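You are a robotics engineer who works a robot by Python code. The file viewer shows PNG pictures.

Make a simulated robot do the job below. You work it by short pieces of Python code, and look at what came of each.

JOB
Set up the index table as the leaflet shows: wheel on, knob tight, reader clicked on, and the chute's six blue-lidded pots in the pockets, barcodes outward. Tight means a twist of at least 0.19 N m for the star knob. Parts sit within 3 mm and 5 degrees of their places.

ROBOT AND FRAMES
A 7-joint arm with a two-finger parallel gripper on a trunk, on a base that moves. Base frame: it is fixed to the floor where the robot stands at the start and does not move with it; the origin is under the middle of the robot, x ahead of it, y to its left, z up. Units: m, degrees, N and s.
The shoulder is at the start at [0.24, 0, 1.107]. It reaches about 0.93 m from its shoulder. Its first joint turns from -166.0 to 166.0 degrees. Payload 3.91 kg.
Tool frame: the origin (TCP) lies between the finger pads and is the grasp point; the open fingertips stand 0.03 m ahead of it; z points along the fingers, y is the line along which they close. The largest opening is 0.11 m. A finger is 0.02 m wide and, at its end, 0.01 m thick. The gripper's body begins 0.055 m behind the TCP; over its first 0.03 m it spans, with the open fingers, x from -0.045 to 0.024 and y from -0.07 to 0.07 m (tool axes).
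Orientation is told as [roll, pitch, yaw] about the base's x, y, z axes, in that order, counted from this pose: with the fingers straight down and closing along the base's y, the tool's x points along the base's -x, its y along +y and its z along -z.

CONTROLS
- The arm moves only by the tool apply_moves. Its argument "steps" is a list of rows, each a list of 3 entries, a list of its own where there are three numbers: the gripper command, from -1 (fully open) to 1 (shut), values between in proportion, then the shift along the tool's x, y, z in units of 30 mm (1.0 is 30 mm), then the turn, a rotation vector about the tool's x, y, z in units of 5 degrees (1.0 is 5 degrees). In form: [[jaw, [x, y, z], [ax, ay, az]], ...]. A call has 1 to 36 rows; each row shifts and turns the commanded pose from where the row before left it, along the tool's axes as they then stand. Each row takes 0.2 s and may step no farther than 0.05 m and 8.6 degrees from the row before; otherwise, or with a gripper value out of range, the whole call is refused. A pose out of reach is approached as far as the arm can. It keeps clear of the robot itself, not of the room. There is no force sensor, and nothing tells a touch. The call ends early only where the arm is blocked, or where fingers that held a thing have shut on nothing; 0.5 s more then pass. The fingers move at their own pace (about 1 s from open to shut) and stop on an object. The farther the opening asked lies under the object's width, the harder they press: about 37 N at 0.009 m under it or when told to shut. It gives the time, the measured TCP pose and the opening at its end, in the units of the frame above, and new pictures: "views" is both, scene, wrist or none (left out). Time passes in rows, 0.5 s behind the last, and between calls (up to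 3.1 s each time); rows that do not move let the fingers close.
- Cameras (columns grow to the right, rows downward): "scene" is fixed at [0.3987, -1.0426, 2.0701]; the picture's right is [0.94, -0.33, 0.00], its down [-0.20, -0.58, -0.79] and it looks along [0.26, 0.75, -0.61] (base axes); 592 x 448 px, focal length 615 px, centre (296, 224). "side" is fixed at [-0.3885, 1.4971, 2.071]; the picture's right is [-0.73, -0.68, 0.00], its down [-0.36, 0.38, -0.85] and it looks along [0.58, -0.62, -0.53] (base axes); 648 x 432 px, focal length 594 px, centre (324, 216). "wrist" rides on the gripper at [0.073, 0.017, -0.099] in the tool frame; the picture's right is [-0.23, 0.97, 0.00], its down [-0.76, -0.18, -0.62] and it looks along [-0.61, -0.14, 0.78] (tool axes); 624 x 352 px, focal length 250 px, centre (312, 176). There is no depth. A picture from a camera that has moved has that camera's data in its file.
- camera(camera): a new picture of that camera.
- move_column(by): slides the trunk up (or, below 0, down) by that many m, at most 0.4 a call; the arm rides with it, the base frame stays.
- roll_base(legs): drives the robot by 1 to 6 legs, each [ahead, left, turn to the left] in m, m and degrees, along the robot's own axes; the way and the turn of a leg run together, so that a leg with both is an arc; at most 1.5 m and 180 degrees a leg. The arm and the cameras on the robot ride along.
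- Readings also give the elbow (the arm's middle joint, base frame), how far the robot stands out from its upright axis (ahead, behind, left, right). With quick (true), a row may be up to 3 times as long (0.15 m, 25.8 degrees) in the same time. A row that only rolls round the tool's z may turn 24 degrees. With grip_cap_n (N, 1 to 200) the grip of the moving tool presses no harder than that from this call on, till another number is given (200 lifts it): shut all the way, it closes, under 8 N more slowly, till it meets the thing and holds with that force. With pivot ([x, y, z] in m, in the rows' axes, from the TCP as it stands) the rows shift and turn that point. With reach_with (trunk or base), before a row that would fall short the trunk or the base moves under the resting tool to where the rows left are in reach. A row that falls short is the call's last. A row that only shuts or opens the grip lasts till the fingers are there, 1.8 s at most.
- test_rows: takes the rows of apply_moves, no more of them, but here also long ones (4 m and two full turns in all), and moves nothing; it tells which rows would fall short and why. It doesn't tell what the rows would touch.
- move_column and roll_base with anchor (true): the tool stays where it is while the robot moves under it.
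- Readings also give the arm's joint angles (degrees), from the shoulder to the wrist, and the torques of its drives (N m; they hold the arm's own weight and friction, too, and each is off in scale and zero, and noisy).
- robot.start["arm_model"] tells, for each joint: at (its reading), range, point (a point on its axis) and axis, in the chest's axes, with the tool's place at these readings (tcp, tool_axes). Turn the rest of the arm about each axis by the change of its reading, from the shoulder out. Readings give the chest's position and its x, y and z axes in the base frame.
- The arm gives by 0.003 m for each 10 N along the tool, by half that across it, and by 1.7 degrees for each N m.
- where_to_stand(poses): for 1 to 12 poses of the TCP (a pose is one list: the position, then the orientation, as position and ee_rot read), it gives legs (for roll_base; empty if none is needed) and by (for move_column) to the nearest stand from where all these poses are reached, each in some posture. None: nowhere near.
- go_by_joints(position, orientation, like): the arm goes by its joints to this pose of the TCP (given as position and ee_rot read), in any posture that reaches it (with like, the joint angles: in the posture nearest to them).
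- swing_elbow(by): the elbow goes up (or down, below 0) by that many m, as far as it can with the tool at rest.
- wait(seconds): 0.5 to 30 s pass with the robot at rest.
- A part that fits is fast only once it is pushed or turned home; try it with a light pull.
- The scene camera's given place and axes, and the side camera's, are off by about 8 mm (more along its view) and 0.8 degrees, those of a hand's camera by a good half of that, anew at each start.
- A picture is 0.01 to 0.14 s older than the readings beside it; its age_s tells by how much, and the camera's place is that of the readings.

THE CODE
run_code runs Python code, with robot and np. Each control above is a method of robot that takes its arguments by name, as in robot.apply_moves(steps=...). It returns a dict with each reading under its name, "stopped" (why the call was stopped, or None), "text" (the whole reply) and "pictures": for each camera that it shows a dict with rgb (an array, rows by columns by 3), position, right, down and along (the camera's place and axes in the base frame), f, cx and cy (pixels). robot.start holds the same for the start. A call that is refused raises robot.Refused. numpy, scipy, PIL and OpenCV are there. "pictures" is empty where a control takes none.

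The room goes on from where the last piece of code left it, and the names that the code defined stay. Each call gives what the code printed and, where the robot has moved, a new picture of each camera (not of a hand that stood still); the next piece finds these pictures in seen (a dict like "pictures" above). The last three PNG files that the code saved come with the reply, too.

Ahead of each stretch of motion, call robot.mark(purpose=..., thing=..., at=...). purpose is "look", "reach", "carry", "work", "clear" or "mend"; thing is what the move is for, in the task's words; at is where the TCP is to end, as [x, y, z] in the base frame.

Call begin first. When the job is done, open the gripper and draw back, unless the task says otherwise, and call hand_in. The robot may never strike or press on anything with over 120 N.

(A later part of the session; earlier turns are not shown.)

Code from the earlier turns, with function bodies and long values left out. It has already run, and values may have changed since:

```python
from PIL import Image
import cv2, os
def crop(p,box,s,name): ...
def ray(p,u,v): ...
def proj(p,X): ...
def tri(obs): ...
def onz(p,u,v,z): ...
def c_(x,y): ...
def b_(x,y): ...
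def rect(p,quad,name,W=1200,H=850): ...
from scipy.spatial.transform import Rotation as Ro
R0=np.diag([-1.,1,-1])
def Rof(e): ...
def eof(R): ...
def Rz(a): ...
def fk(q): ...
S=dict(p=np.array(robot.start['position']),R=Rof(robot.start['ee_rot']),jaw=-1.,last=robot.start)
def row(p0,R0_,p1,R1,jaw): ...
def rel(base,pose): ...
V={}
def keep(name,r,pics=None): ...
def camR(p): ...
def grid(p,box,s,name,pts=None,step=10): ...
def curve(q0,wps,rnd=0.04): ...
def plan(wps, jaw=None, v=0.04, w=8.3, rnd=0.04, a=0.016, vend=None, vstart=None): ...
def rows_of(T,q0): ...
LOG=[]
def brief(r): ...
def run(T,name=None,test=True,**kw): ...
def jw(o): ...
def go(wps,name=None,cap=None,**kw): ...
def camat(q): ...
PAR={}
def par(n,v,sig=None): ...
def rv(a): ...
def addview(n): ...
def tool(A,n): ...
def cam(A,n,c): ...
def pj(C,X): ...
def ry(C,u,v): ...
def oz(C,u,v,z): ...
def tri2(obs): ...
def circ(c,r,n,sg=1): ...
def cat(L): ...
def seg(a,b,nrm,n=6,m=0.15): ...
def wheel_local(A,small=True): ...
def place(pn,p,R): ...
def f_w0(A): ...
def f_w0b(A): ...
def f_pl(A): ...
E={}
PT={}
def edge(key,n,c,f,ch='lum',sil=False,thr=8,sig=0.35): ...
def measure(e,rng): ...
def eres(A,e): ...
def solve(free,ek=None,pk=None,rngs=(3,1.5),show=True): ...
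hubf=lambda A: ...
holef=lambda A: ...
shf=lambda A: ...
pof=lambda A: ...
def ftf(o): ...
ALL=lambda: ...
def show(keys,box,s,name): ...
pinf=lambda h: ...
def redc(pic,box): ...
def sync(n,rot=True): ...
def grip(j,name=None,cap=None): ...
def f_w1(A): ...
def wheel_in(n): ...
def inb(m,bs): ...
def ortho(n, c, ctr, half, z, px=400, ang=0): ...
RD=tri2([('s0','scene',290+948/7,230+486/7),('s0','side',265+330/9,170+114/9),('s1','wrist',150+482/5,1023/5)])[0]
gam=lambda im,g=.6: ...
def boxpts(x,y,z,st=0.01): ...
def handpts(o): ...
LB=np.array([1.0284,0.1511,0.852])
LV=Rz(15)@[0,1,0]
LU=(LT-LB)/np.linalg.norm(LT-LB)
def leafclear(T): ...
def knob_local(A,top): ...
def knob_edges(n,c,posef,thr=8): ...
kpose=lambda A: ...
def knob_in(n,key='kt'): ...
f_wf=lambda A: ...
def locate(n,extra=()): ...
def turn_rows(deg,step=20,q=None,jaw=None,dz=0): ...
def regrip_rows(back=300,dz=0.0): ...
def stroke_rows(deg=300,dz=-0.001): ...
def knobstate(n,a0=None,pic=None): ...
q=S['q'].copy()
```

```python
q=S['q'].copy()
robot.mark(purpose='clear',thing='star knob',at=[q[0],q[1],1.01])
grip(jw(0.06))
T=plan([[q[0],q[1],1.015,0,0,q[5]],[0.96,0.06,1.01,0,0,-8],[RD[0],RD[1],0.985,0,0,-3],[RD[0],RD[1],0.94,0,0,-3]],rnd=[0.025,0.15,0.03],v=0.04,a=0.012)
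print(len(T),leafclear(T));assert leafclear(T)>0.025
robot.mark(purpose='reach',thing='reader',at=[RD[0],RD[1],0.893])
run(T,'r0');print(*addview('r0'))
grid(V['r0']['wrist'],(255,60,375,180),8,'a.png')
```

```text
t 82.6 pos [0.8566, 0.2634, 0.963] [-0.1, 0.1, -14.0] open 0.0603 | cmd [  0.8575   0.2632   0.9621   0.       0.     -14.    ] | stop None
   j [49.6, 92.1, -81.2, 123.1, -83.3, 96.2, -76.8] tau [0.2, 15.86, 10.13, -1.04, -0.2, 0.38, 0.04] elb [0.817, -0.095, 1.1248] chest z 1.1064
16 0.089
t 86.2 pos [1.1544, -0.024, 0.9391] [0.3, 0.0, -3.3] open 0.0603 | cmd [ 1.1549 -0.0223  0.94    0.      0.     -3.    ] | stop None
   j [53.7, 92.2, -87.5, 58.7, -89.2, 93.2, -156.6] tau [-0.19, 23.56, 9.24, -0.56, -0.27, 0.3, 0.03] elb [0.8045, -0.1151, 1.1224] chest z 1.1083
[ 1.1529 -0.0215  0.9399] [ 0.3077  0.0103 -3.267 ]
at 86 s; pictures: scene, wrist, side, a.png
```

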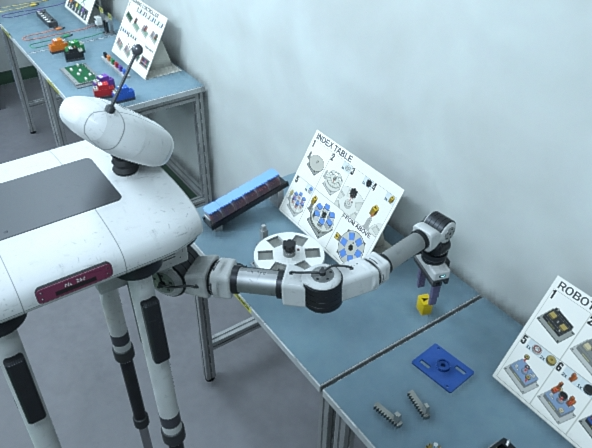

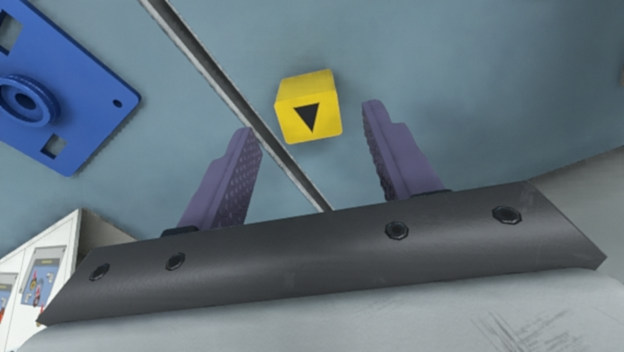

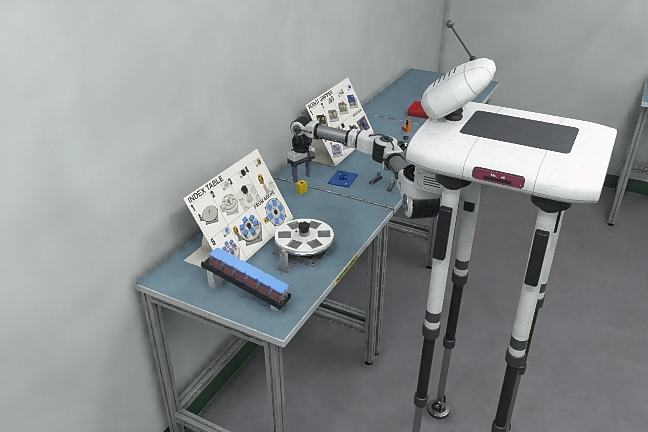

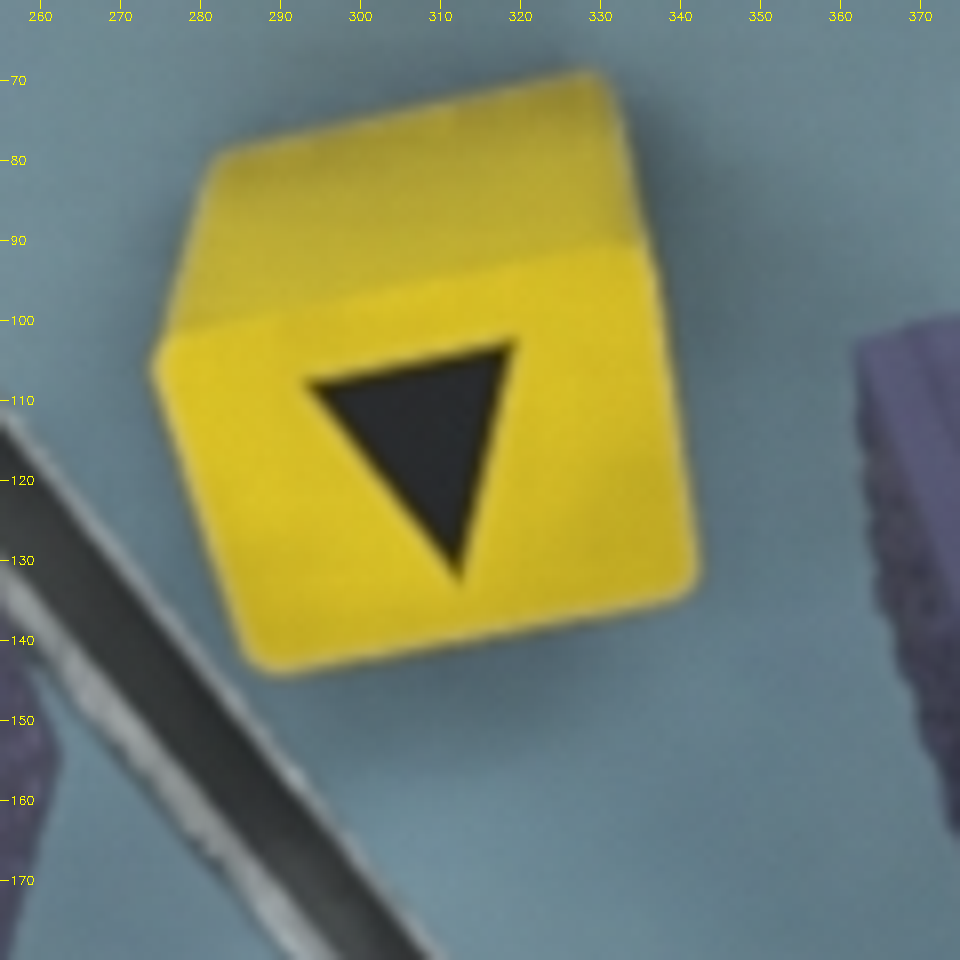

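```python
def box_local(hx,hy,h,n=7,m=0.18):
    hs=np.array([hx,hy,h/2]);I=np.eye(3);t=np.linspace(-1+2*m,1-2*m,n)[:,None];Pp=[];N1=[];N2=[];Tt=[]
    for a in range(3):
        b,c=(a+1)%3,(a+2)%3
        for sb in (1,-1):
            for sc_ in (1,-1):
                Pp.append(t*hs[a]*I[a]+sb*hs[b]*I[b]+sc_*hs[c]*I[c]-[0,0,h/2]);N1+=[sb*I[b]]*n;N2+=[sc_*I[c]]*n;Tt+=[I[a]]*n
    return np.vstack(Pp),np.array(N1),np.array(N2),np.array(Tt)
def box_edges(key,n,c,posef,dimf,ch='red',sg=1,thr=8,extra=None):
    def f(A):
        Pp,N1,N2,Tt=box_local(*dimf(A));p,R=posef(A);return Pp@R.T+p,sg*(N1+N2)@R.T,Tt@R.T
    def sel(X,m):
        Pp,N1,N2,Tt=box_local(*dimf(PAR));p,R=posef(PAR);vv=cam(PAR,n,c)['o']-X
        ok=((vv*(N1@R.T)).sum(1)>0)^((vv*(N2@R.T)).sum(1)>0)
        return ok if extra is None else ok&extra(Pp,m)
    edge(key,n,c,f,ch,thr=thr);E[key]['sel']=sel;return key
par('rg',[0.015,0.019,0.042],0.004);par('rd',[*RD,-3],np.array([.003,.003,.002,5]))
rpose=lambda A:(A['rd'][:3],Rz(A['rd'][3]))
ks=[box_edges('r'+n+c,n,c,rpose,lambda A:A['rg']) for n,c in (('r0','wrist'),('s1','wrist'),('s0','scene'),('s0','side'),('k0','wrist'))]
solve(['rd','rg','vr0'],ek=ks,pk=[],rngs=(4,2,1.5))
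show(ks[:1],(255,60,375,180),8,'a.png')
p,R=tool(PAR,'r0');print(R.T@(PAR['rd'][:3]-p))
C=cam(PAR,'r0','wrist');print([Rz(-PAR['rd'][3])@(oz(C,255+a/8,60+b/8,PAR['rd'][2])-PAR['rd'][:3]) for a,b in ((299,381),(520,337),(461,590))])
# post geometry from s8, s1, s7
par('pg',[0.0055,0.012,0.018,15],np.array([.003,.003,.005,1]))
def pc_(sx,sy,top): return lambda A:A['post']+Rz(A['pg'][3])@([sx*A['pg'][0],sy*A['pg'][0],0] if top else [sx*A['pg'][1],sy*A['pg'][1],-A['pg'][2]])
s8p=lambda a,b:np.array([50+a/9,95+b/9]);pk=[]
for i,(sx,sy,top,uv) in enumerate([(1,1,1,(112,822)),(1,-1,1,(243,793)),(-1,-1,1,(360,906)),(-1,1,1,(235,936)),(1,1,0,(176,628)),(1,-1,0,(432,571)),(-1,-1,0,(626,790))]):
    PT[f'pc{i}']=('s8','wrist',pc_(sx,sy,top),s8p(*uv),.4);pk.append(f'pc{i}')
solve(['post','pg'],ek=[],pk=pk+['p0','p1','p7','psc','psd'],rngs=(1,))
d=PAR['post']-PAR['wf'][:3];print(Rz(-15)@d)
```

```text
rd [ 1.1559 -0.0224  0.8922 -4.411 ] +- [0.0002 0.0002 0.0003 0.355 ]
rg [0.0139 0.0184 0.0454] +- [0.0001 0.0001 0.0005]
vr0 [ 0.0004  0.0001 -0.0011 -0.0037 -0.0707 -0.012 ] +- [0.0003 0.0002 0.0005 0.0938 0.0968 0.0996]
{'rr0wrist': (42, 0.23), 'rs1wrist': (36, 0.4), 'rs0scene': (36, 0.21), 'rs0side': (39, 0.3), 'rk0wrist': (9, 0.14)}
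{}
[-0.0017  0.0002  0.0462]
[array([-0.0101, -0.0085,  0.    ]), array([-0.01  ,  0.0082,  0.    ]), array([ 0.0096, -0.0003,  0.    ])]
post [0.8209 0.4001 0.9249] +- [0.0004 0.0005 0.0004]
pg [ 0.0051  0.01    0.0167 14.506 ] +- [0.0001 0.0001 0.0002 0.4917]
{}
{'pc0': 0.08, 'pc1': 0.42, 'pc2': 0.33, 'pc3': 0.44, 'pc4': 0.53, 'pc5': 0.72, 'pc6': 0.12, 'p0': 0.34, 'p1': 0.37, 'p7': 0.23, 'psc': 0.67, 'psd': 0.26}
[-0.0003  0.1416  0.0171]
at 86 s; pictures: a.png
```

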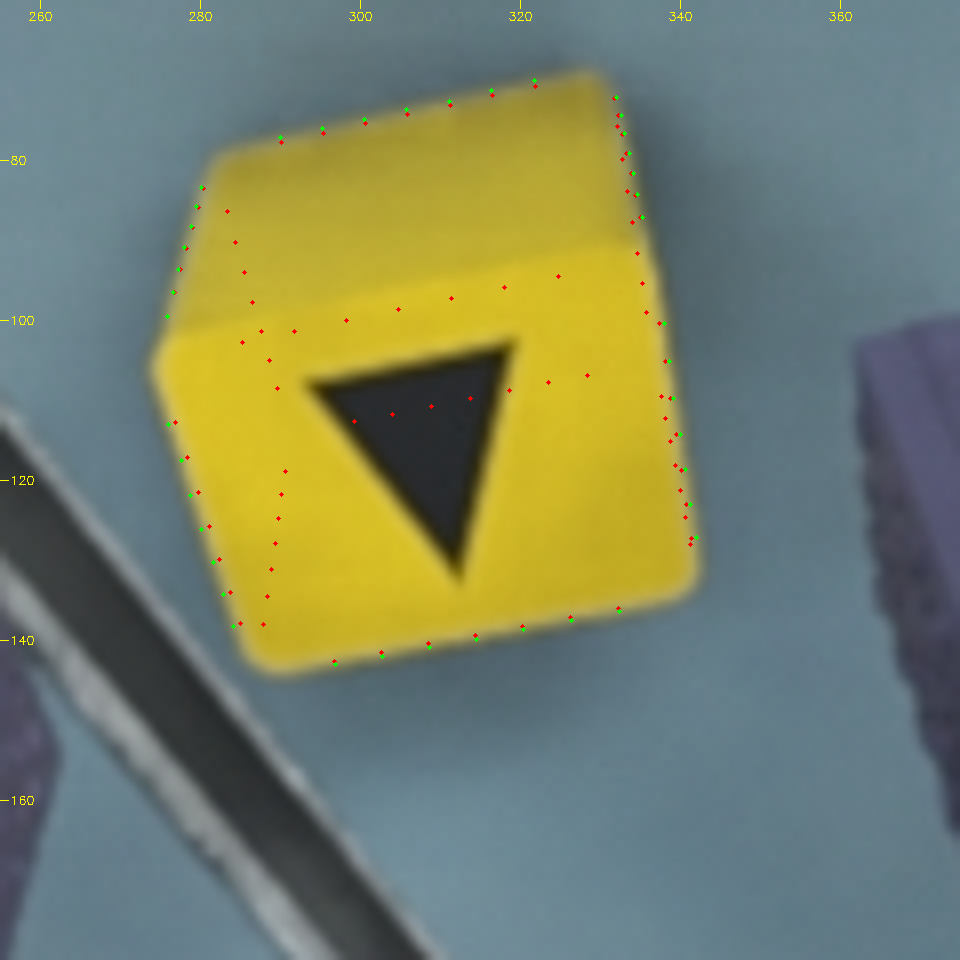

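```python
hz=lambda Pp,m:(np.abs(Pp[:,2])<1e-6)|(np.abs(Pp[:,2]-Pp[:,2].min())<1e-6)
par('tg',[0.01,0.0085],0.002)
def tri_local(A):
    a,b=A['tg'];p=[np.array([-a,-b,0]),np.array([-a,b,0]),np.array([a,0,0])];L=[]
    for i in range(3):
        t=p[(i+1)%3]-p[i];nn=np.cross(t,[0,0,1]);L.append(seg(p[i],p[(i+1)%3],nn/np.linalg.norm(nn),8,.2))
    L.append(seg([-A['rg'][0],-A['rg'][1],0],[-A['rg'][0],A['rg'][1],0],[-1,0,0],8))
    return cat(L)
def reader_edges(n,posef):
    edge('t'+n,n,'wrist',lambda A:place(tri_local(A),*posef(A)),'red',thr=4)
    return [box_edges('r'+n+'wrist',n,'wrist',posef,lambda A:A['rg'],extra=hz),'t'+n]
ks=reader_edges('r0',rpose)+reader_edges('s1',rpose)+[box_edges('r'+n+c,n,c,rpose,lambda A:A['rg'],extra=hz) for n,c in (('s0','scene'),('s0','side'),('k0','wrist'))]
solve(['rd','rg','tg','vr0'],ek=ks,pk=[],rngs=(3,2,1.5))
show(ks[:2],(255,60,375,180),8,'a.png')
def leafview(n,px=2600):
    a,b=np.meshgrid(np.linspace(0.44,-0.01,int(.45*px)),np.linspace(0.16,-0.01,int(.17*px)));X=LB+a[...,None]*LV+b[...,None]*LU
    uv=(pj(cam(PAR,n,'wrist'),X)-.5).astype(np.float32);return cv2.remap(V[n]['wrist']['rgb'],uv[...,0],uv[...,1],cv2.INTER_CUBIC)
Image.fromarray(np.vstack([leafview(n) for n in ('k7','k15','k3')])).save('b.png')
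```

```text
rd [ 1.156  -0.0225  0.8906 -4.3956] +- [0.0003 0.0002 0.0003 0.2838]
rg [0.0149 0.019  0.0422] +- [0.0001 0.0001 0.0003]
tg [0.0095 0.0084] +- [0.0001 0.0001]
vr0 [ 0.      0.0004 -0.0001  0.0051 -0.0125  0.0053] +- [0.0003 0.0002 0.0005 0.0986 0.0914 0.0995]
{'rr0wrist': (28, 0.07), 'tr0': (32, 0.1), 'rs1wrist': (25, 0.2), 'ts1': (32, 0.2), 'rs0scene': (23, 0.1), 'rs0side': (26, 0.22), 'rk0wrist': (3, 0.31)}
{}
at 86 s; pictures: a.png, b.png
```

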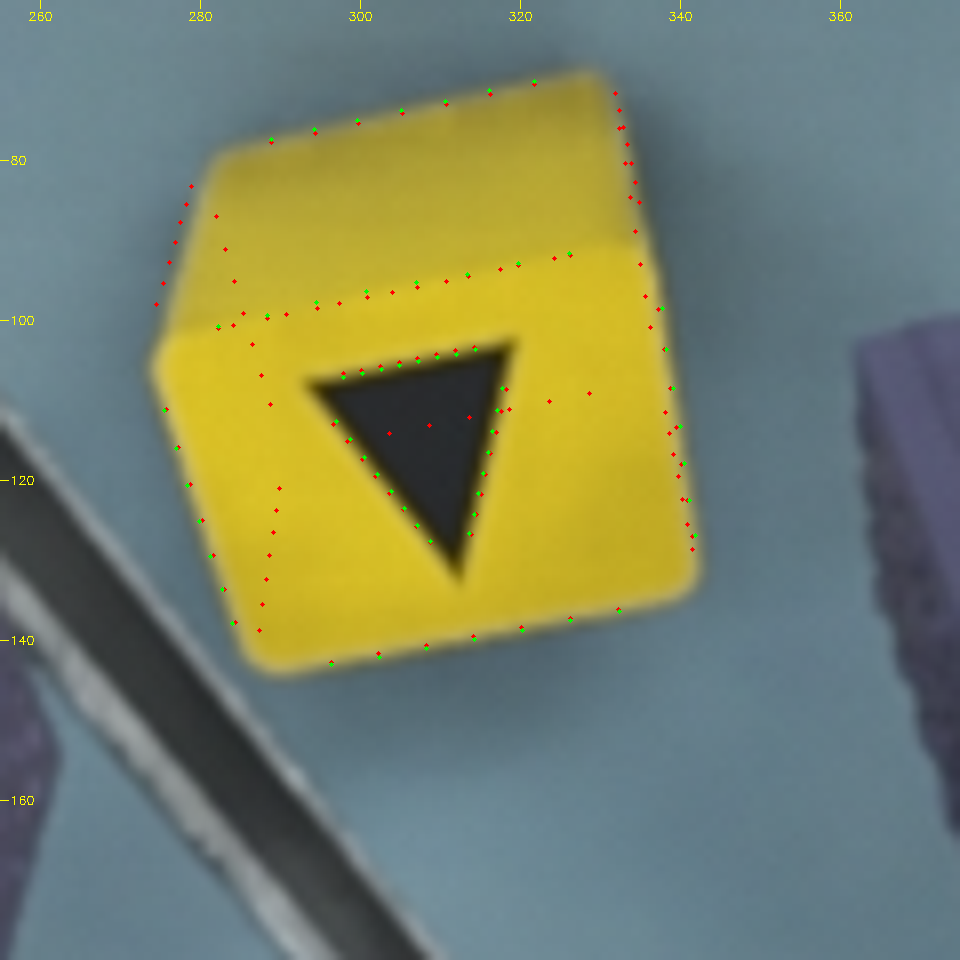

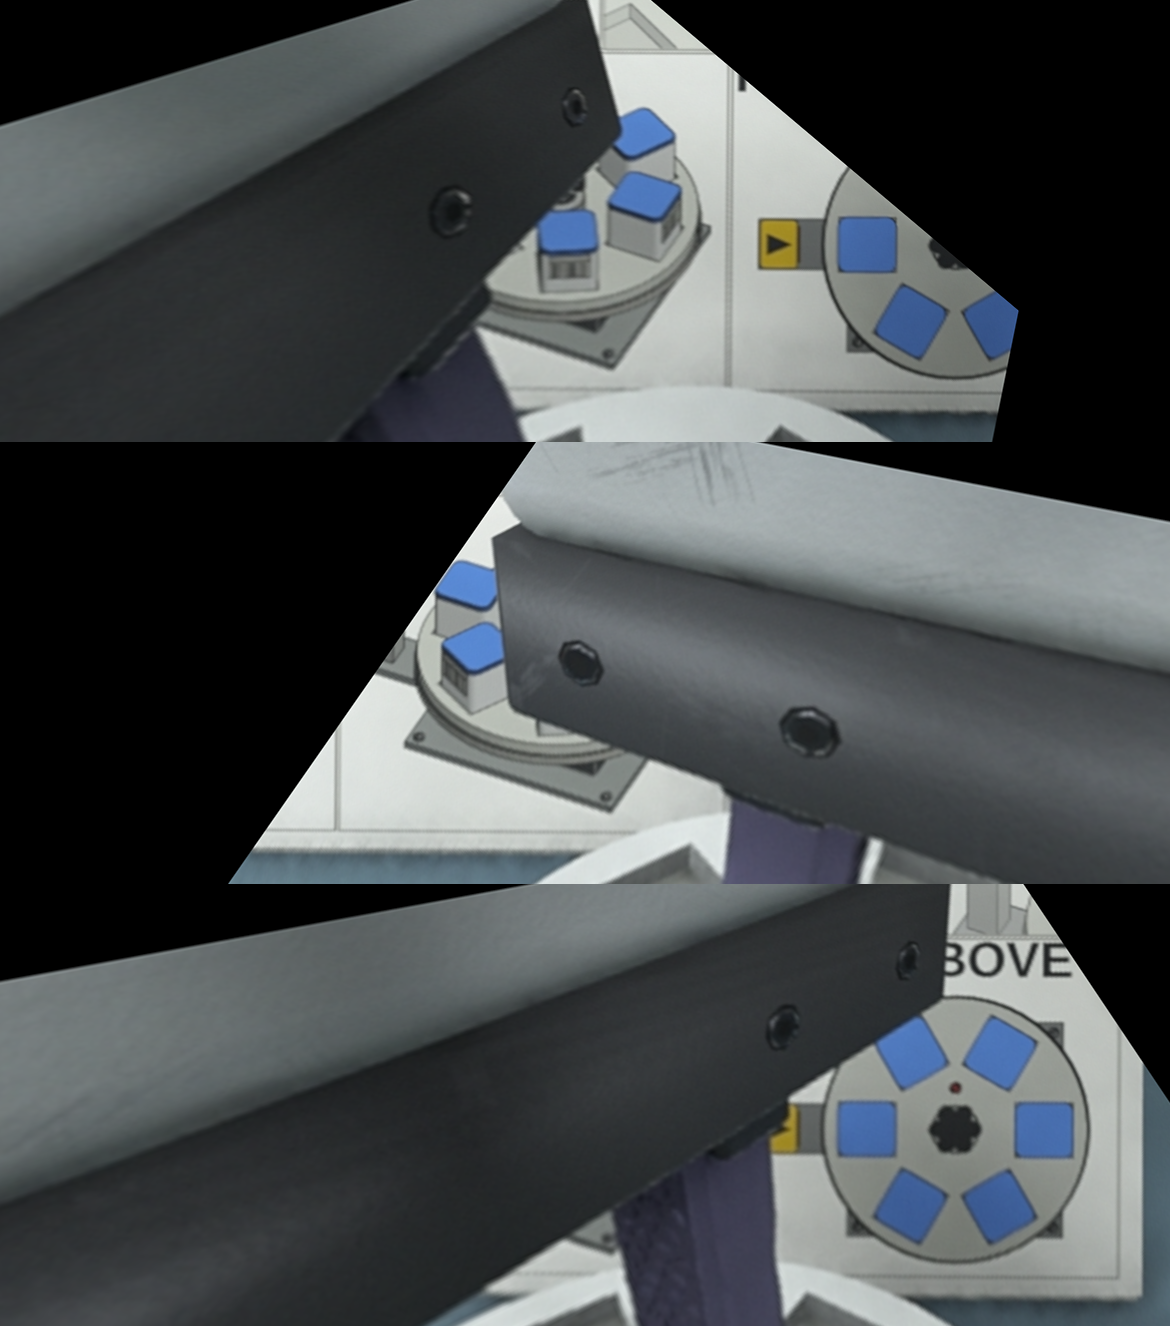

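```python
sync('r0');x,y,z,a=PAR['rd']
robot.mark(purpose='reach',thing='reader',at=[x,y,z+0.002])
go([[x,y,z+0.032,0,0,a],[x,y,z+0.002,0,0,a]],'r1',v=0.018,a=0.008,rnd=0.01);addview('r1')
def reader_in(n):
    def f(A):
        p,R=tool(A,n);return p+R@A['rt'][:3],R@R0@rv(A['rt'][3:])
    return f
def readerstate(n,pic=None):
    par('rt',PAR.get('rt',[0,0,0.002,0,0,0]),np.array([.003,.003,.003,2,2,5]))
    ks=reader_edges(n,reader_in(n));solve(['rt'],ek=ks,pk=[],rngs=(5,3,1.5))
    if pic: show(ks,(235,70,385,215),7,pic)
    nok=E[ks[1]]['ok'].sum()
    for k in ks: del E[k]
    p,R=reader_in(n)(PAR);print('  reader bottom',p+R@[0,0,-0.042],Ro.from_matrix(R).as_euler('xyz',degrees=True));return nok
nok=readerstate('r1')
if np.abs(PAR['rt'][:2]).max()<0.002 and nok>20:
    grip(1,'r2',cap=200);addview('r2');readerstate('r2','a.png')
```

```text
sync [-1.1874 -0.1067 -0.5856] [ 0.3096 -0.007  -0.2782]
t 87.5 pos [1.1573, -0.0226, 0.8929] [0.0, 0.2, -4.0] open 0.0603 | cmd [ 1.156  -0.0225  0.8926  0.      0.     -4.3956] | stop None
   j [53.0, 88.8, -89.7, 57.7, -91.1, 89.8, -156.1] tau [0.01, 24.36, 9.42, -0.46, -0.25, 0.36, -0.03] elb [0.8068, -0.111, 1.0999] chest z 1.1083
rt [ 0.0008 -0.0009  0.0024  0.0509 -0.0671 -0.2244] +- [0.0001 0.     0.0002 0.6266 0.1357 0.3081]
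{'rr1wrist': (28, 0.18), 'tr1': (30, 0.12)}
{}
  reader bottom [ 1.1557 -0.0232  0.8487] [ 0.0227  0.1303 -4.2312]
t 88.7 pos [1.1573, -0.0226, 0.8929] [-0.1, 0.1, -4.0] open 0.0374 | cmd [ 1.156  -0.0225  0.8926  0.      0.     -4.3956] | stop None
   j [53.0, 88.8, -89.7, 57.7, -91.1, 89.8, -156.1] tau [0.02, 24.21, 9.46, 0.06, -0.26, 0.39, -0.03] elb [0.8068, -0.111, 1.0999] chest z 1.1083
rt [ 0.0008 -0.0002  0.0026 -0.6215  0.0586 -0.3319] +- [0.0002 0.0001 0.0003 1.0874 0.1637 0.6098]
{'rr2wrist': (14, 0.12), 'tr2': (24, 0.15)}
{}
  reader bottom [ 1.1557 -0.023   0.8485] [-0.7027  0.2    -4.3354]
at 89 s; pictures: scene, wrist, side, a.png
```

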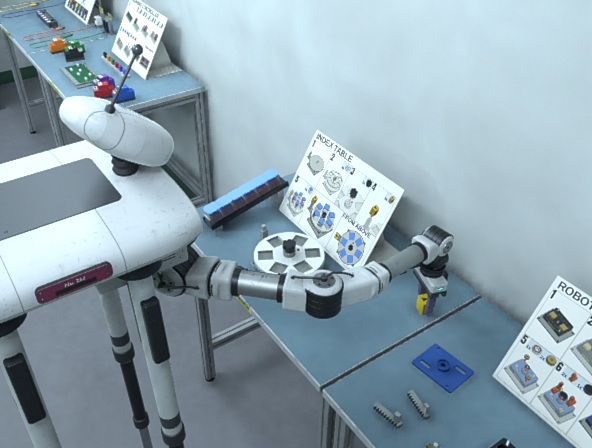

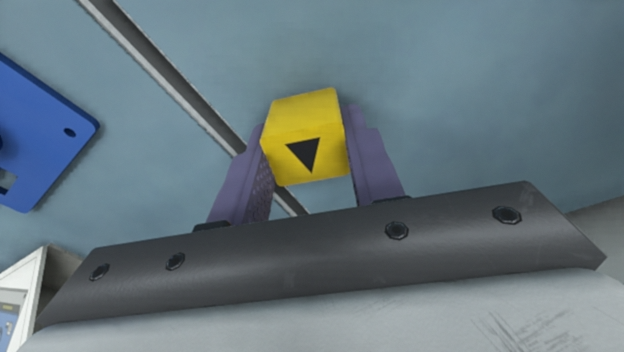

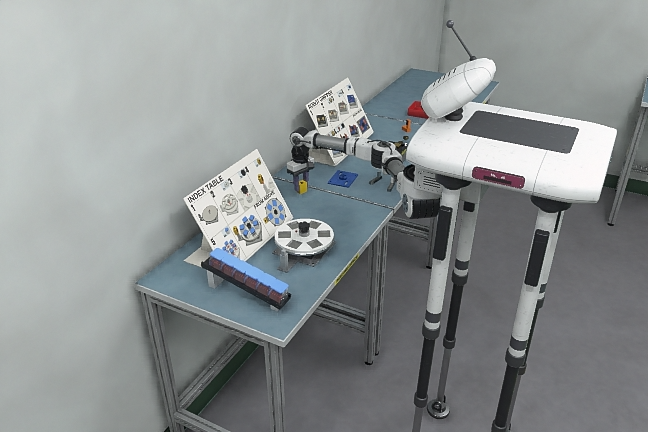

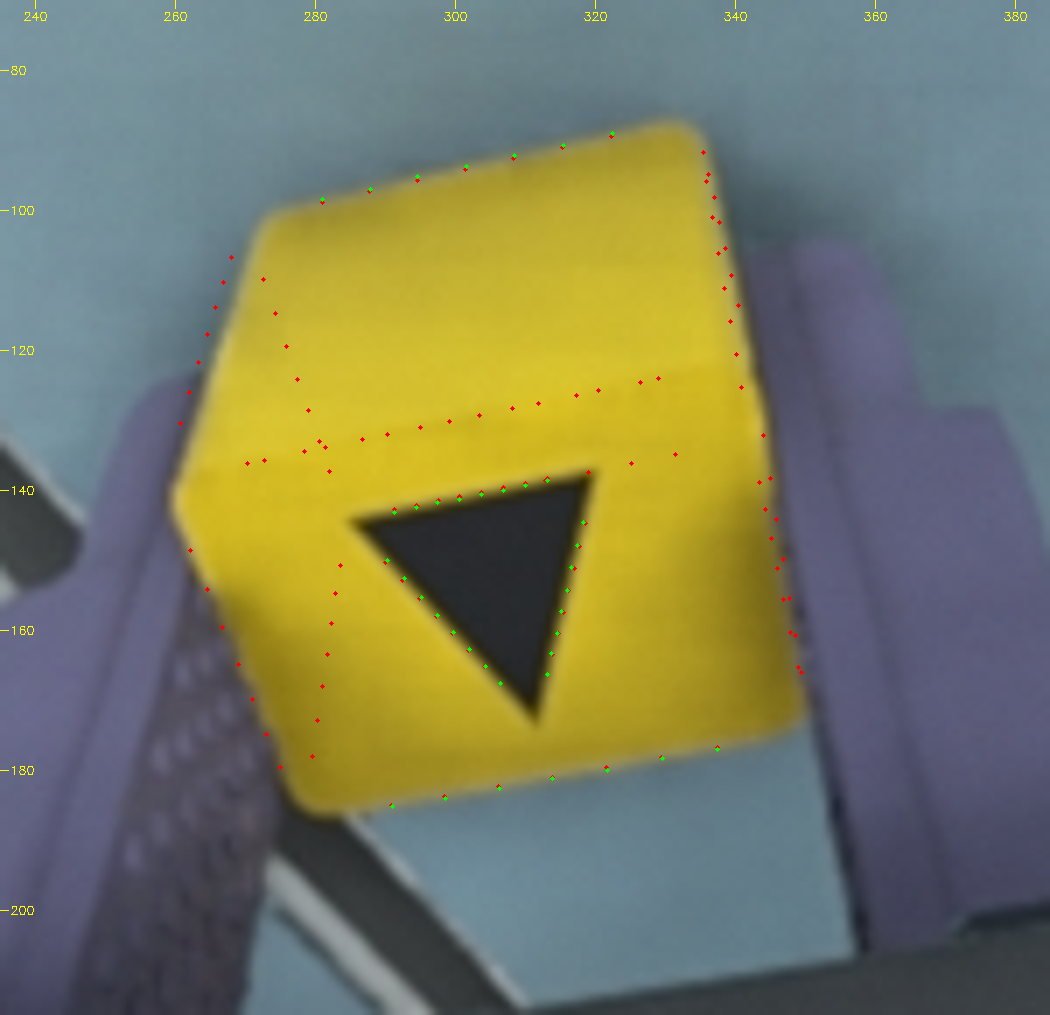

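```python
q=S['q'].copy();po=PAR['post'];tg=po-Rof([0,0,-75])@[0.0008,-0.0001,0]
T=plan([[q[0],q[1],0.97,0,0,q[5]],[0.93,0.07,1.025,0,0,-35],[tg[0],tg[1],1.025,0,0,-75],[tg[0],tg[1],0.995,0,0,-75]],rnd=[0.035,0.2,0.025],v=0.042,a=0.012)
print(len(T),leafclear(T));assert leafclear(T)>0.025
robot.mark(purpose='carry',thing='reader',at=[tg[0],tg[1],0.953])
run(T,'r3');locate('r3');readerstate('r3')
C=cam(PAR,'r3','wrist')
pts=[pc_(sx,sy,t)(PAR) for sx in (1,-1) for sy in (1,-1) for t in (0,1)]+[pc_(sx,1,0)(PAR)-[0,0,d] for sx in (1,-1) for d in np.arange(0.005,0.056,.005)]
grid(V['r3']['wrist'],(275,40,355,120),12,'a.png',[pj(C,np.array(pts))])
```

```text
20 0.099
t 93.1 pos [0.8186, 0.3994, 0.9935] [-0.2, -0.3, -74.6] open 0.0374 | cmd [  0.8212   0.3994   0.995    0.       0.     -75.    ] | stop None
   j [28.0, 105.5, -86.2, 112.5, -74.2, 87.7, -5.8] tau [0.07, 16.36, 10.46, -2.36, -0.25, 0.27, 0.02] elb [0.8478, 0.0415, 1.2037] chest z 1.1057
  seen tool [0.8203 0.4003 0.9933] [ -0.1591  -0.2732 -74.4582] minus cmd mm [-0.82  0.98 -1.73] n 33 res 0.18
rt [ 0.001  -0.0001  0.0022  0.4951 -0.1164  0.3122] +- [0.0002 0.0001 0.0003 0.7105 0.1391 0.3875]
{'rr3wrist': (16, 0.17), 'tr3': (32, 0.19)}
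{}
  reader bottom [0.8203 0.401  0.9491] [  0.3342  -0.39   -74.1462]
at 93 s; pictures: scene, wrist, side, a.png
```

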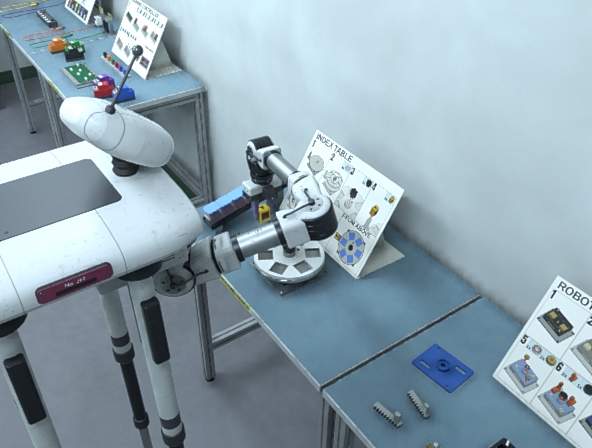

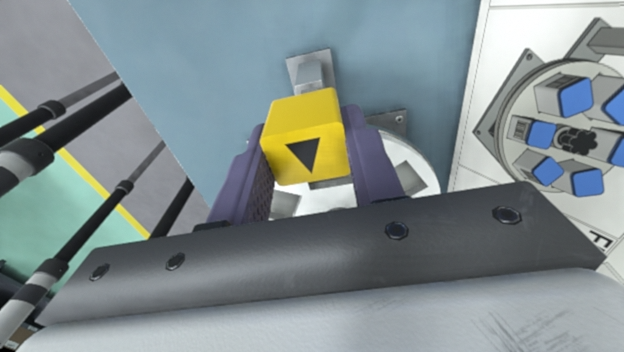

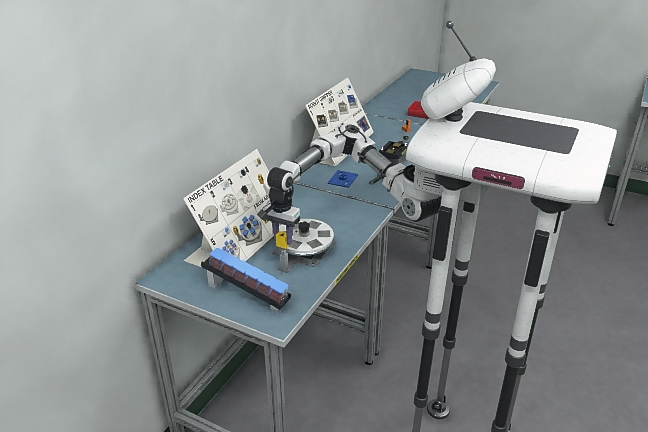

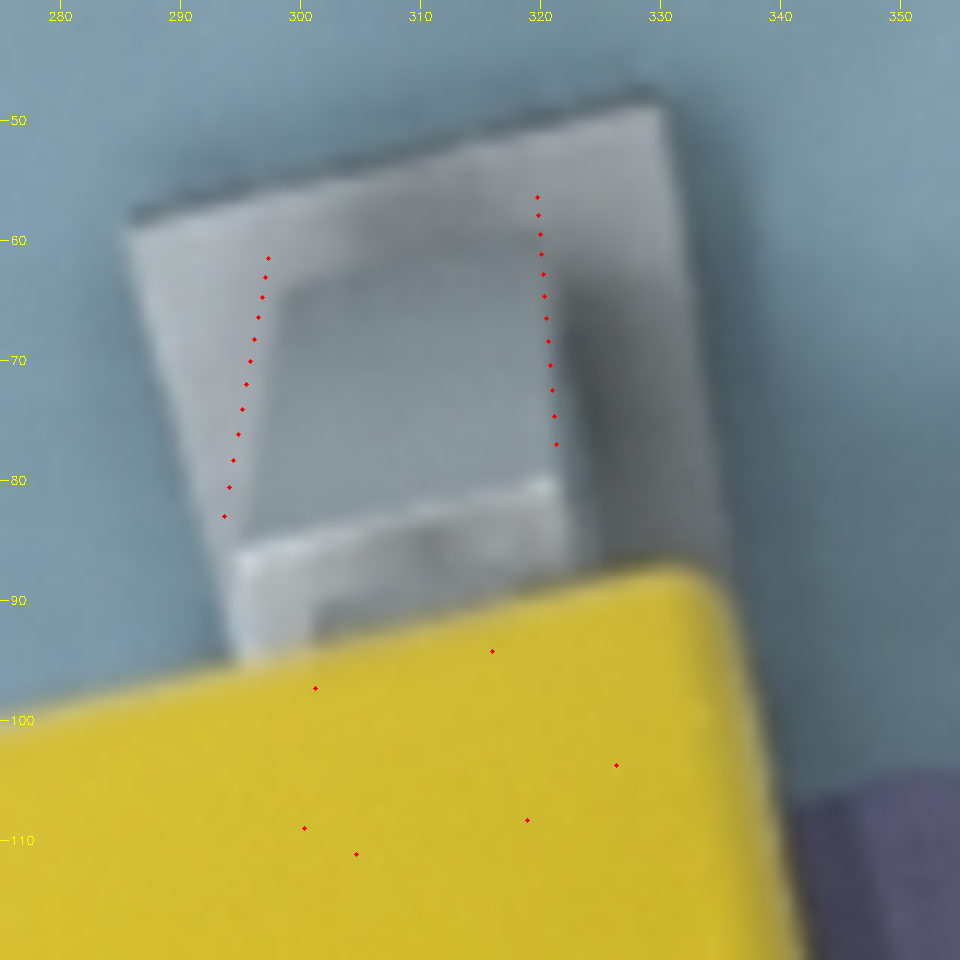

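```python
PT['pc7']=('r3','wrist',pc_(-1,1,0),np.array([275+233/12,40+549/12]),.3);PT['pc8']=('r3','wrist',pc_(1,1,0),np.array([275+562/12,40+476/12]),.3)
C=cam(PAR,'r3','wrist');zs=PAR['post'][2]-PAR['pg'][2]
a_,b_=[oz(C,*PT[k][3],zs) for k in ('pc7','pc8')];pc2=(a_+b_)/2-Rz(15)@[0,0.01,0];print(np.linalg.norm(a_-b_),pc2,Rz(-15)@(pc2-PAR['wf'][:3]))
print(V['r3']['p0'],PAR['vr3'])
show(['wr3'],(250,110,460,225),6,'a.png')
pk=[k for k in PT if k.startswith('pc')]+['p0','p1','p7','psc','psd']
solve(['post','pg','vr3','vs8','vs7'],ek=['wr3','ws8','pls7'],pk=pk,rngs=(3,1.5))
print(Rz(-15)@(PAR['post']-PAR['wf'][:3]))
p,R=reader_in('r3')(PAR);rb=p+R@[0,0,-0.042];print('reader bottom - post',rb-PAR['post'],Rz(-15)@(rb-PAR['post']))
```

```text
0.020011700859185542 [0.8214 0.3983 0.9082] [-0.0003  0.1397  0.0004]
[0.8197 0.4001 0.9934] [ 0.0006  0.0002 -0.0001 -0.0047  0.0029  0.0438]
post [0.8216 0.399  0.9259] +- [0.0002 0.0002 0.0002]
pg [ 0.005   0.0099  0.0166 14.7325] +- [0.0001 0.0001 0.0002 0.4153]
vr3 [ 0.0008  0.0004 -0.0001 -0.0276 -0.0147 -0.0446] +- [0.0002 0.0003 0.0003 0.0917 0.0902 0.0691]
vs8 [-0.0003 -0.     -0.0007  0.0202 -0.0436 -0.0623] +- [0.0001 0.0001 0.     0.0411 0.0535 0.0303]
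vs7 [-0.0002 -0.0004  0.     -0.0204 -0.0164  0.0478] +- [0.0003 0.0002 0.0001 0.0875 0.0865 0.0827]
{'wr3': (35, 0.21), 'ws8': (99, 0.1), 'pls7': (25, 0.22)}
{'pc0': 0.18, 'pc1': 0.51, 'pc2': 0.37, 'pc3': 0.32, 'pc4': 0.35, 'pc5': 0.79, 'pc6': 0.11, 'pc7': 0.18, 'pc8': 0.13, 'p0': 1.05, 'p1': 1.1, 'p7': 0.36, 'psc': 0.59, 'psd': 0.21}
[0.0001 0.1403 0.0181]
reader bottom - post [-0.0012  0.0022  0.0232] [-0.0006  0.0025  0.0232]
at 93 s; pictures: a.png
```

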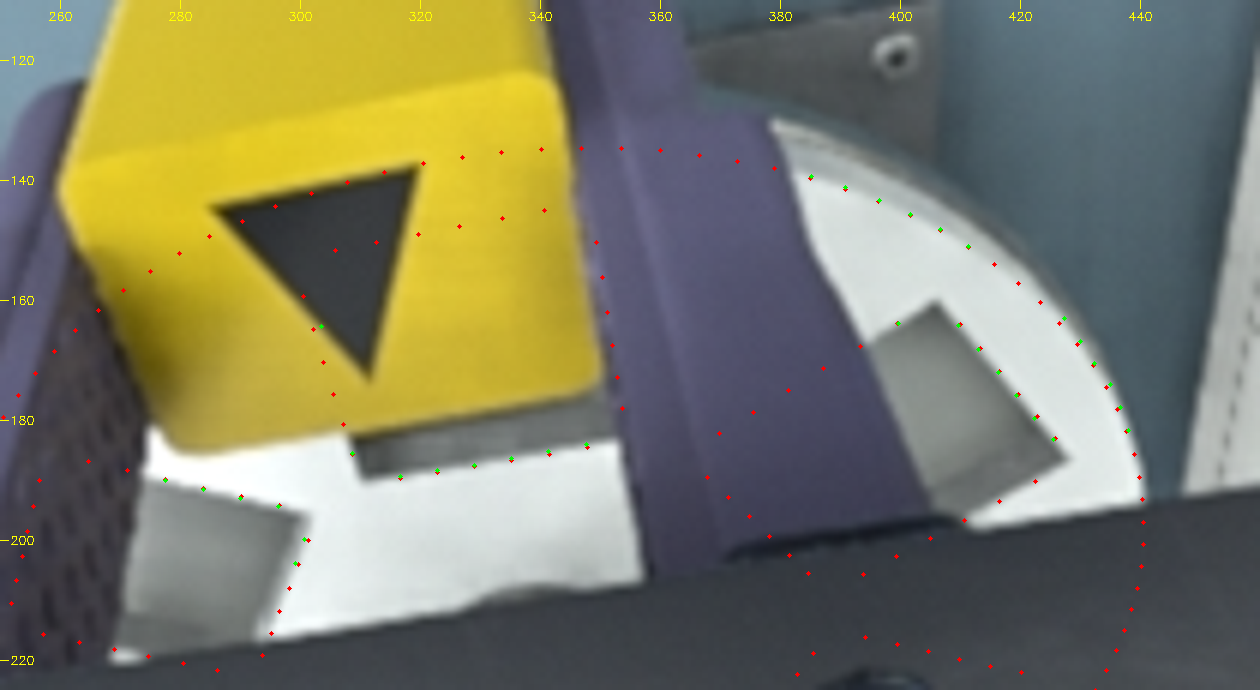

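```python
sync('r3');p,R=tool(PAR,'r3');off=R.T@(rb-p);off[1]=-0.0001;print(off)
tg=PAR['post']-Rz(15)@[0,0.0002,0]-Rof([0,0,-75.1])@off
robot.mark(purpose='carry',thing='reader',at=[tg[0],tg[1],0.9535])
go([[tg[0],tg[1],0.978,0,0,-75.1],[tg[0],tg[1],0.9535,0,0,-75.1]],'r4',v=0.007,a=0.004,rnd=0.004,vend=(0.02,0.004))
locate('r4');readerstate('r4')
```

```text
sync [-0.675   1.1641 -1.709 ] [-0.1483 -0.2999  0.4534]
[ 0.0009 -0.0001  0.0442]
t 95.2 pos [0.8209, 0.396, 0.9556] [0.3, 0.1, -75.0] open 0.0374 | cmd [  0.822    0.3979   0.9535   0.       0.     -75.1   ] | stop None
   j [28.3, 103.0, -90.1, 114.1, -78.3, 84.4, -4.7] tau [0.14, 15.6, 9.62, -1.53, -0.33, 0.17, -0.01] elb [0.851, 0.0383, 1.1855] chest z 1.1058
  seen tool [0.8221 0.3977 0.9555] [  0.229    0.1864 -74.9413] minus cmd mm [ 0.1  -0.21  2.05] n 13 res 0.07
rt [ 0.0009 -0.0001  0.0023  0.5832 -0.0707  0.4794] +- [0.0002 0.0001 0.0003 0.7163 0.1325 0.3944]
{'rr4wrist': (18, 0.18), 'tr4': (32, 0.21)}
{}
  reader bottom [0.8223 0.3988 0.9113] [  0.8134   0.1114 -74.4626]
at 95 s; pictures: scene, wrist, side
```

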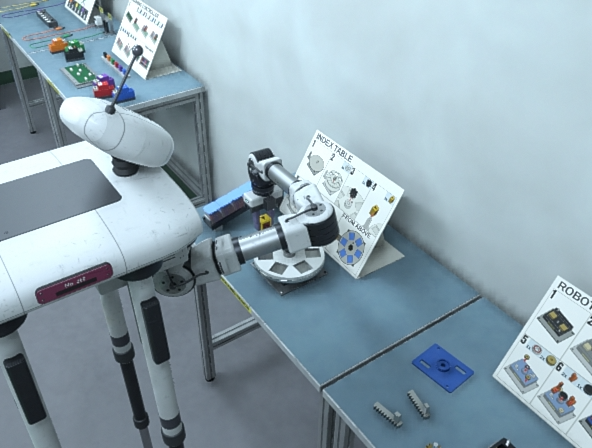

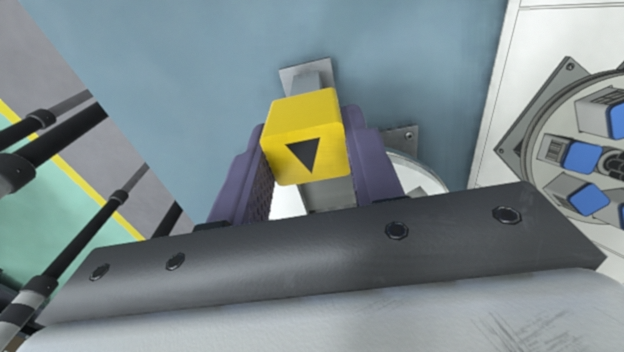

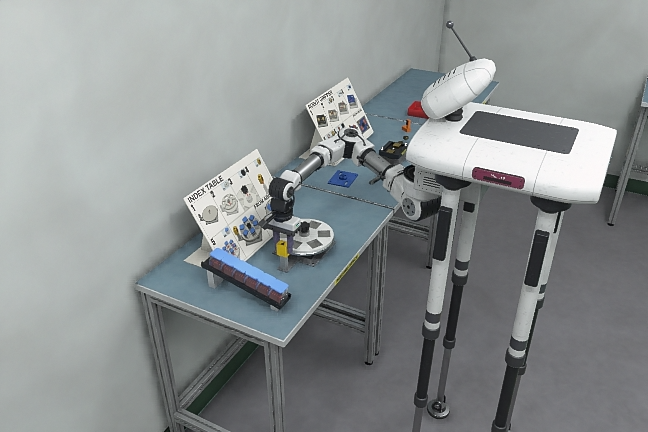

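```python
robot.mark(purpose='work',thing='reader',at=[tg[0],tg[1],0.9535])
go([[tg[0],tg[1],0.946,0,0,-75.1]],'r5',v=0.002,a=0.002)
locate('r5');readerstate('r5')
```

```text
t 96.4 pos [0.8214, 0.397, 0.955] [0.2, 0.1, -75.0] open 0.0374 | cmd [  0.822    0.3979   0.946    0.       0.     -75.1   ] | stop None
   j [28.2, 102.8, -90.4, 113.9, -78.4, 84.3, -4.8] tau [0.62, 12.12, 3.24, -1.54, -0.51, 0.37, 0.14] elb [0.8484, 0.0334, 1.1895] chest z 1.1066
  seen tool [0.8221 0.3981 0.955 ] [  0.1626   0.1328 -74.9539] minus cmd mm [0.08 0.13 9.01] n 13 res 0.09
rt [ 0.0009 -0.0001  0.0023  0.5432 -0.139   0.4986] +- [0.0002 0.0001 0.0003 0.703  0.1342 0.3879]
{'rr5wrist': (18, 0.21), 'tr5': (32, 0.19)}
{}
  reader bottom [0.8222 0.3991 0.9107] [  0.7064  -0.0099 -74.4564]
at 96 s; pictures: scene, wrist, side
```

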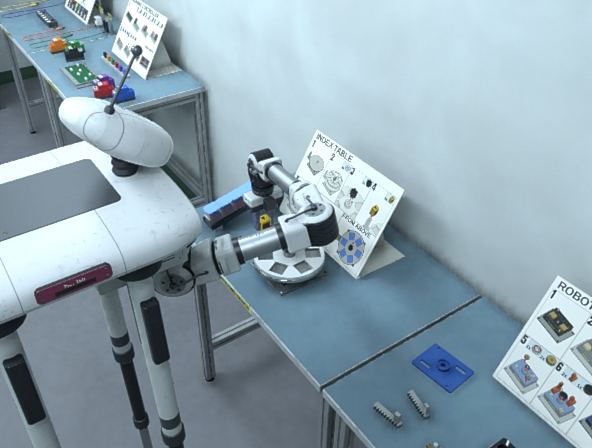

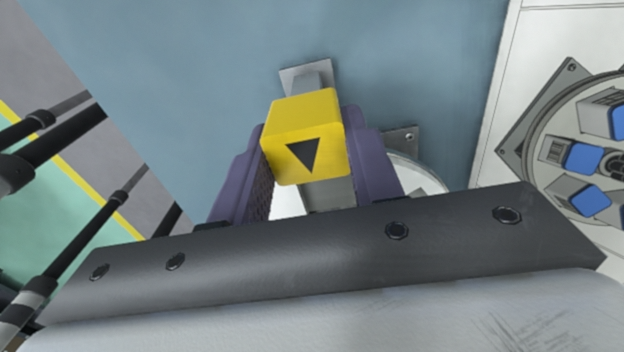

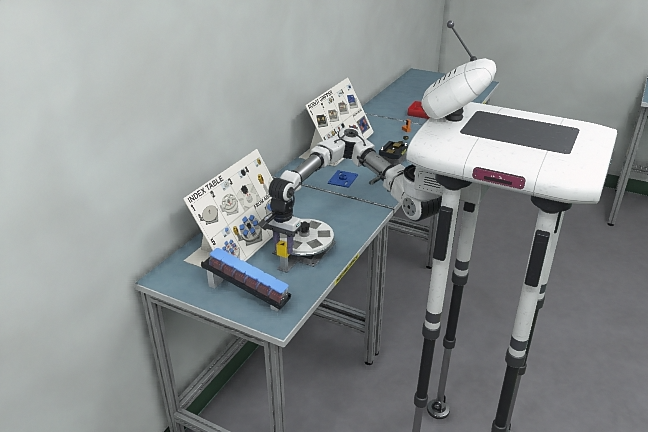

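```python
go([[tg[0],tg[1],0.9572,0,0,-75.1]],'r6',v=0.003,a=0.002)
locate('r6');readerstate('r6')
def force(r):
    q=np.array(r['joint angles']);J=np.array([(fk(q+np.eye(7)[i]*.01)[0]-fk(q)[0])/np.radians(.01) for i in range(7)]);return J
print(force(S['last'])[:,2])
```

```text
t 97.5 pos [0.8214, 0.397, 0.955] [0.2, 0.1, -75.0] open 0.0374 | cmd [  0.822    0.3979   0.9572   0.       0.     -75.1   ] | stop None
   j [28.4, 103.0, -90.1, 114.2, -78.3, 84.3, -4.7] tau [1.76, 18.93, 11.98, -3.04, -0.04, 1.35, 0.24] elb [0.8539, 0.0356, 1.1866] chest z 1.1052
  seen tool [0.822  0.398  0.9549] [  0.1446   0.1365 -74.9598] minus cmd mm [ 0.06  0.11 -2.28] n 13 res 0.08
rt [ 0.0009 -0.0001  0.0023  0.1153 -0.1355  0.3904] +- [0.0001 0.0001 0.0002 0.1969 0.131  0.2894]
{'rr6wrist': (21, 0.09), 'tr6': (32, 0.17)}
{}
  reader bottom [0.8219 0.3989 0.9106] [  0.2604  -0.0004 -74.5699]
[ 0.      0.2386  0.3695 -0.0772 -0.0006 -0.001  -0.    ]
at 98 s; pictures: scene, wrist, side
```

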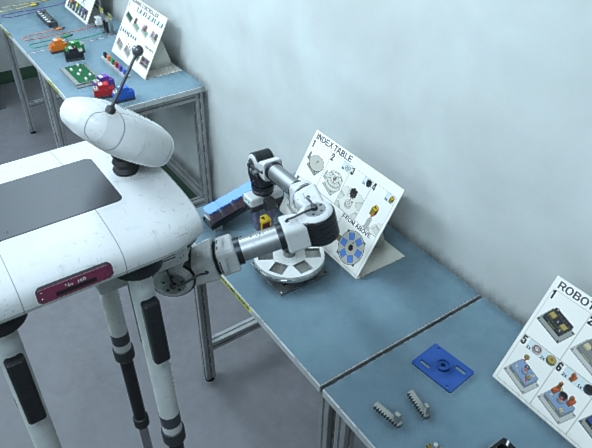

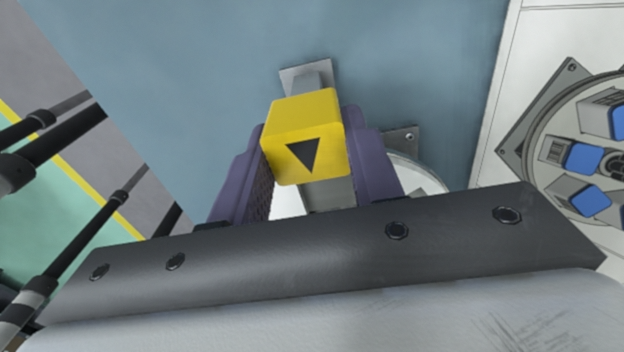

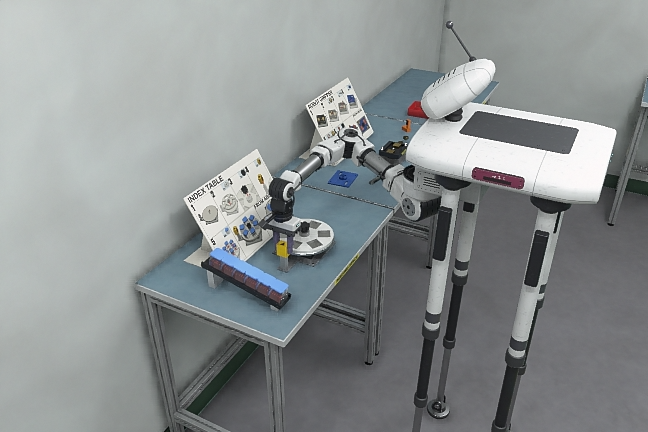

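```python
grid(V['r0']['scene'],(195,160,300,240),12,'a.png')
grid(V['s7']['wrist'],(0,140,130,280),8,'b.png')
grid(V['k3']['wrist'],(520,150,624,285),8,'c.png')
```

```text
at 98 s; pictures: a.png, b.png, c.png
```

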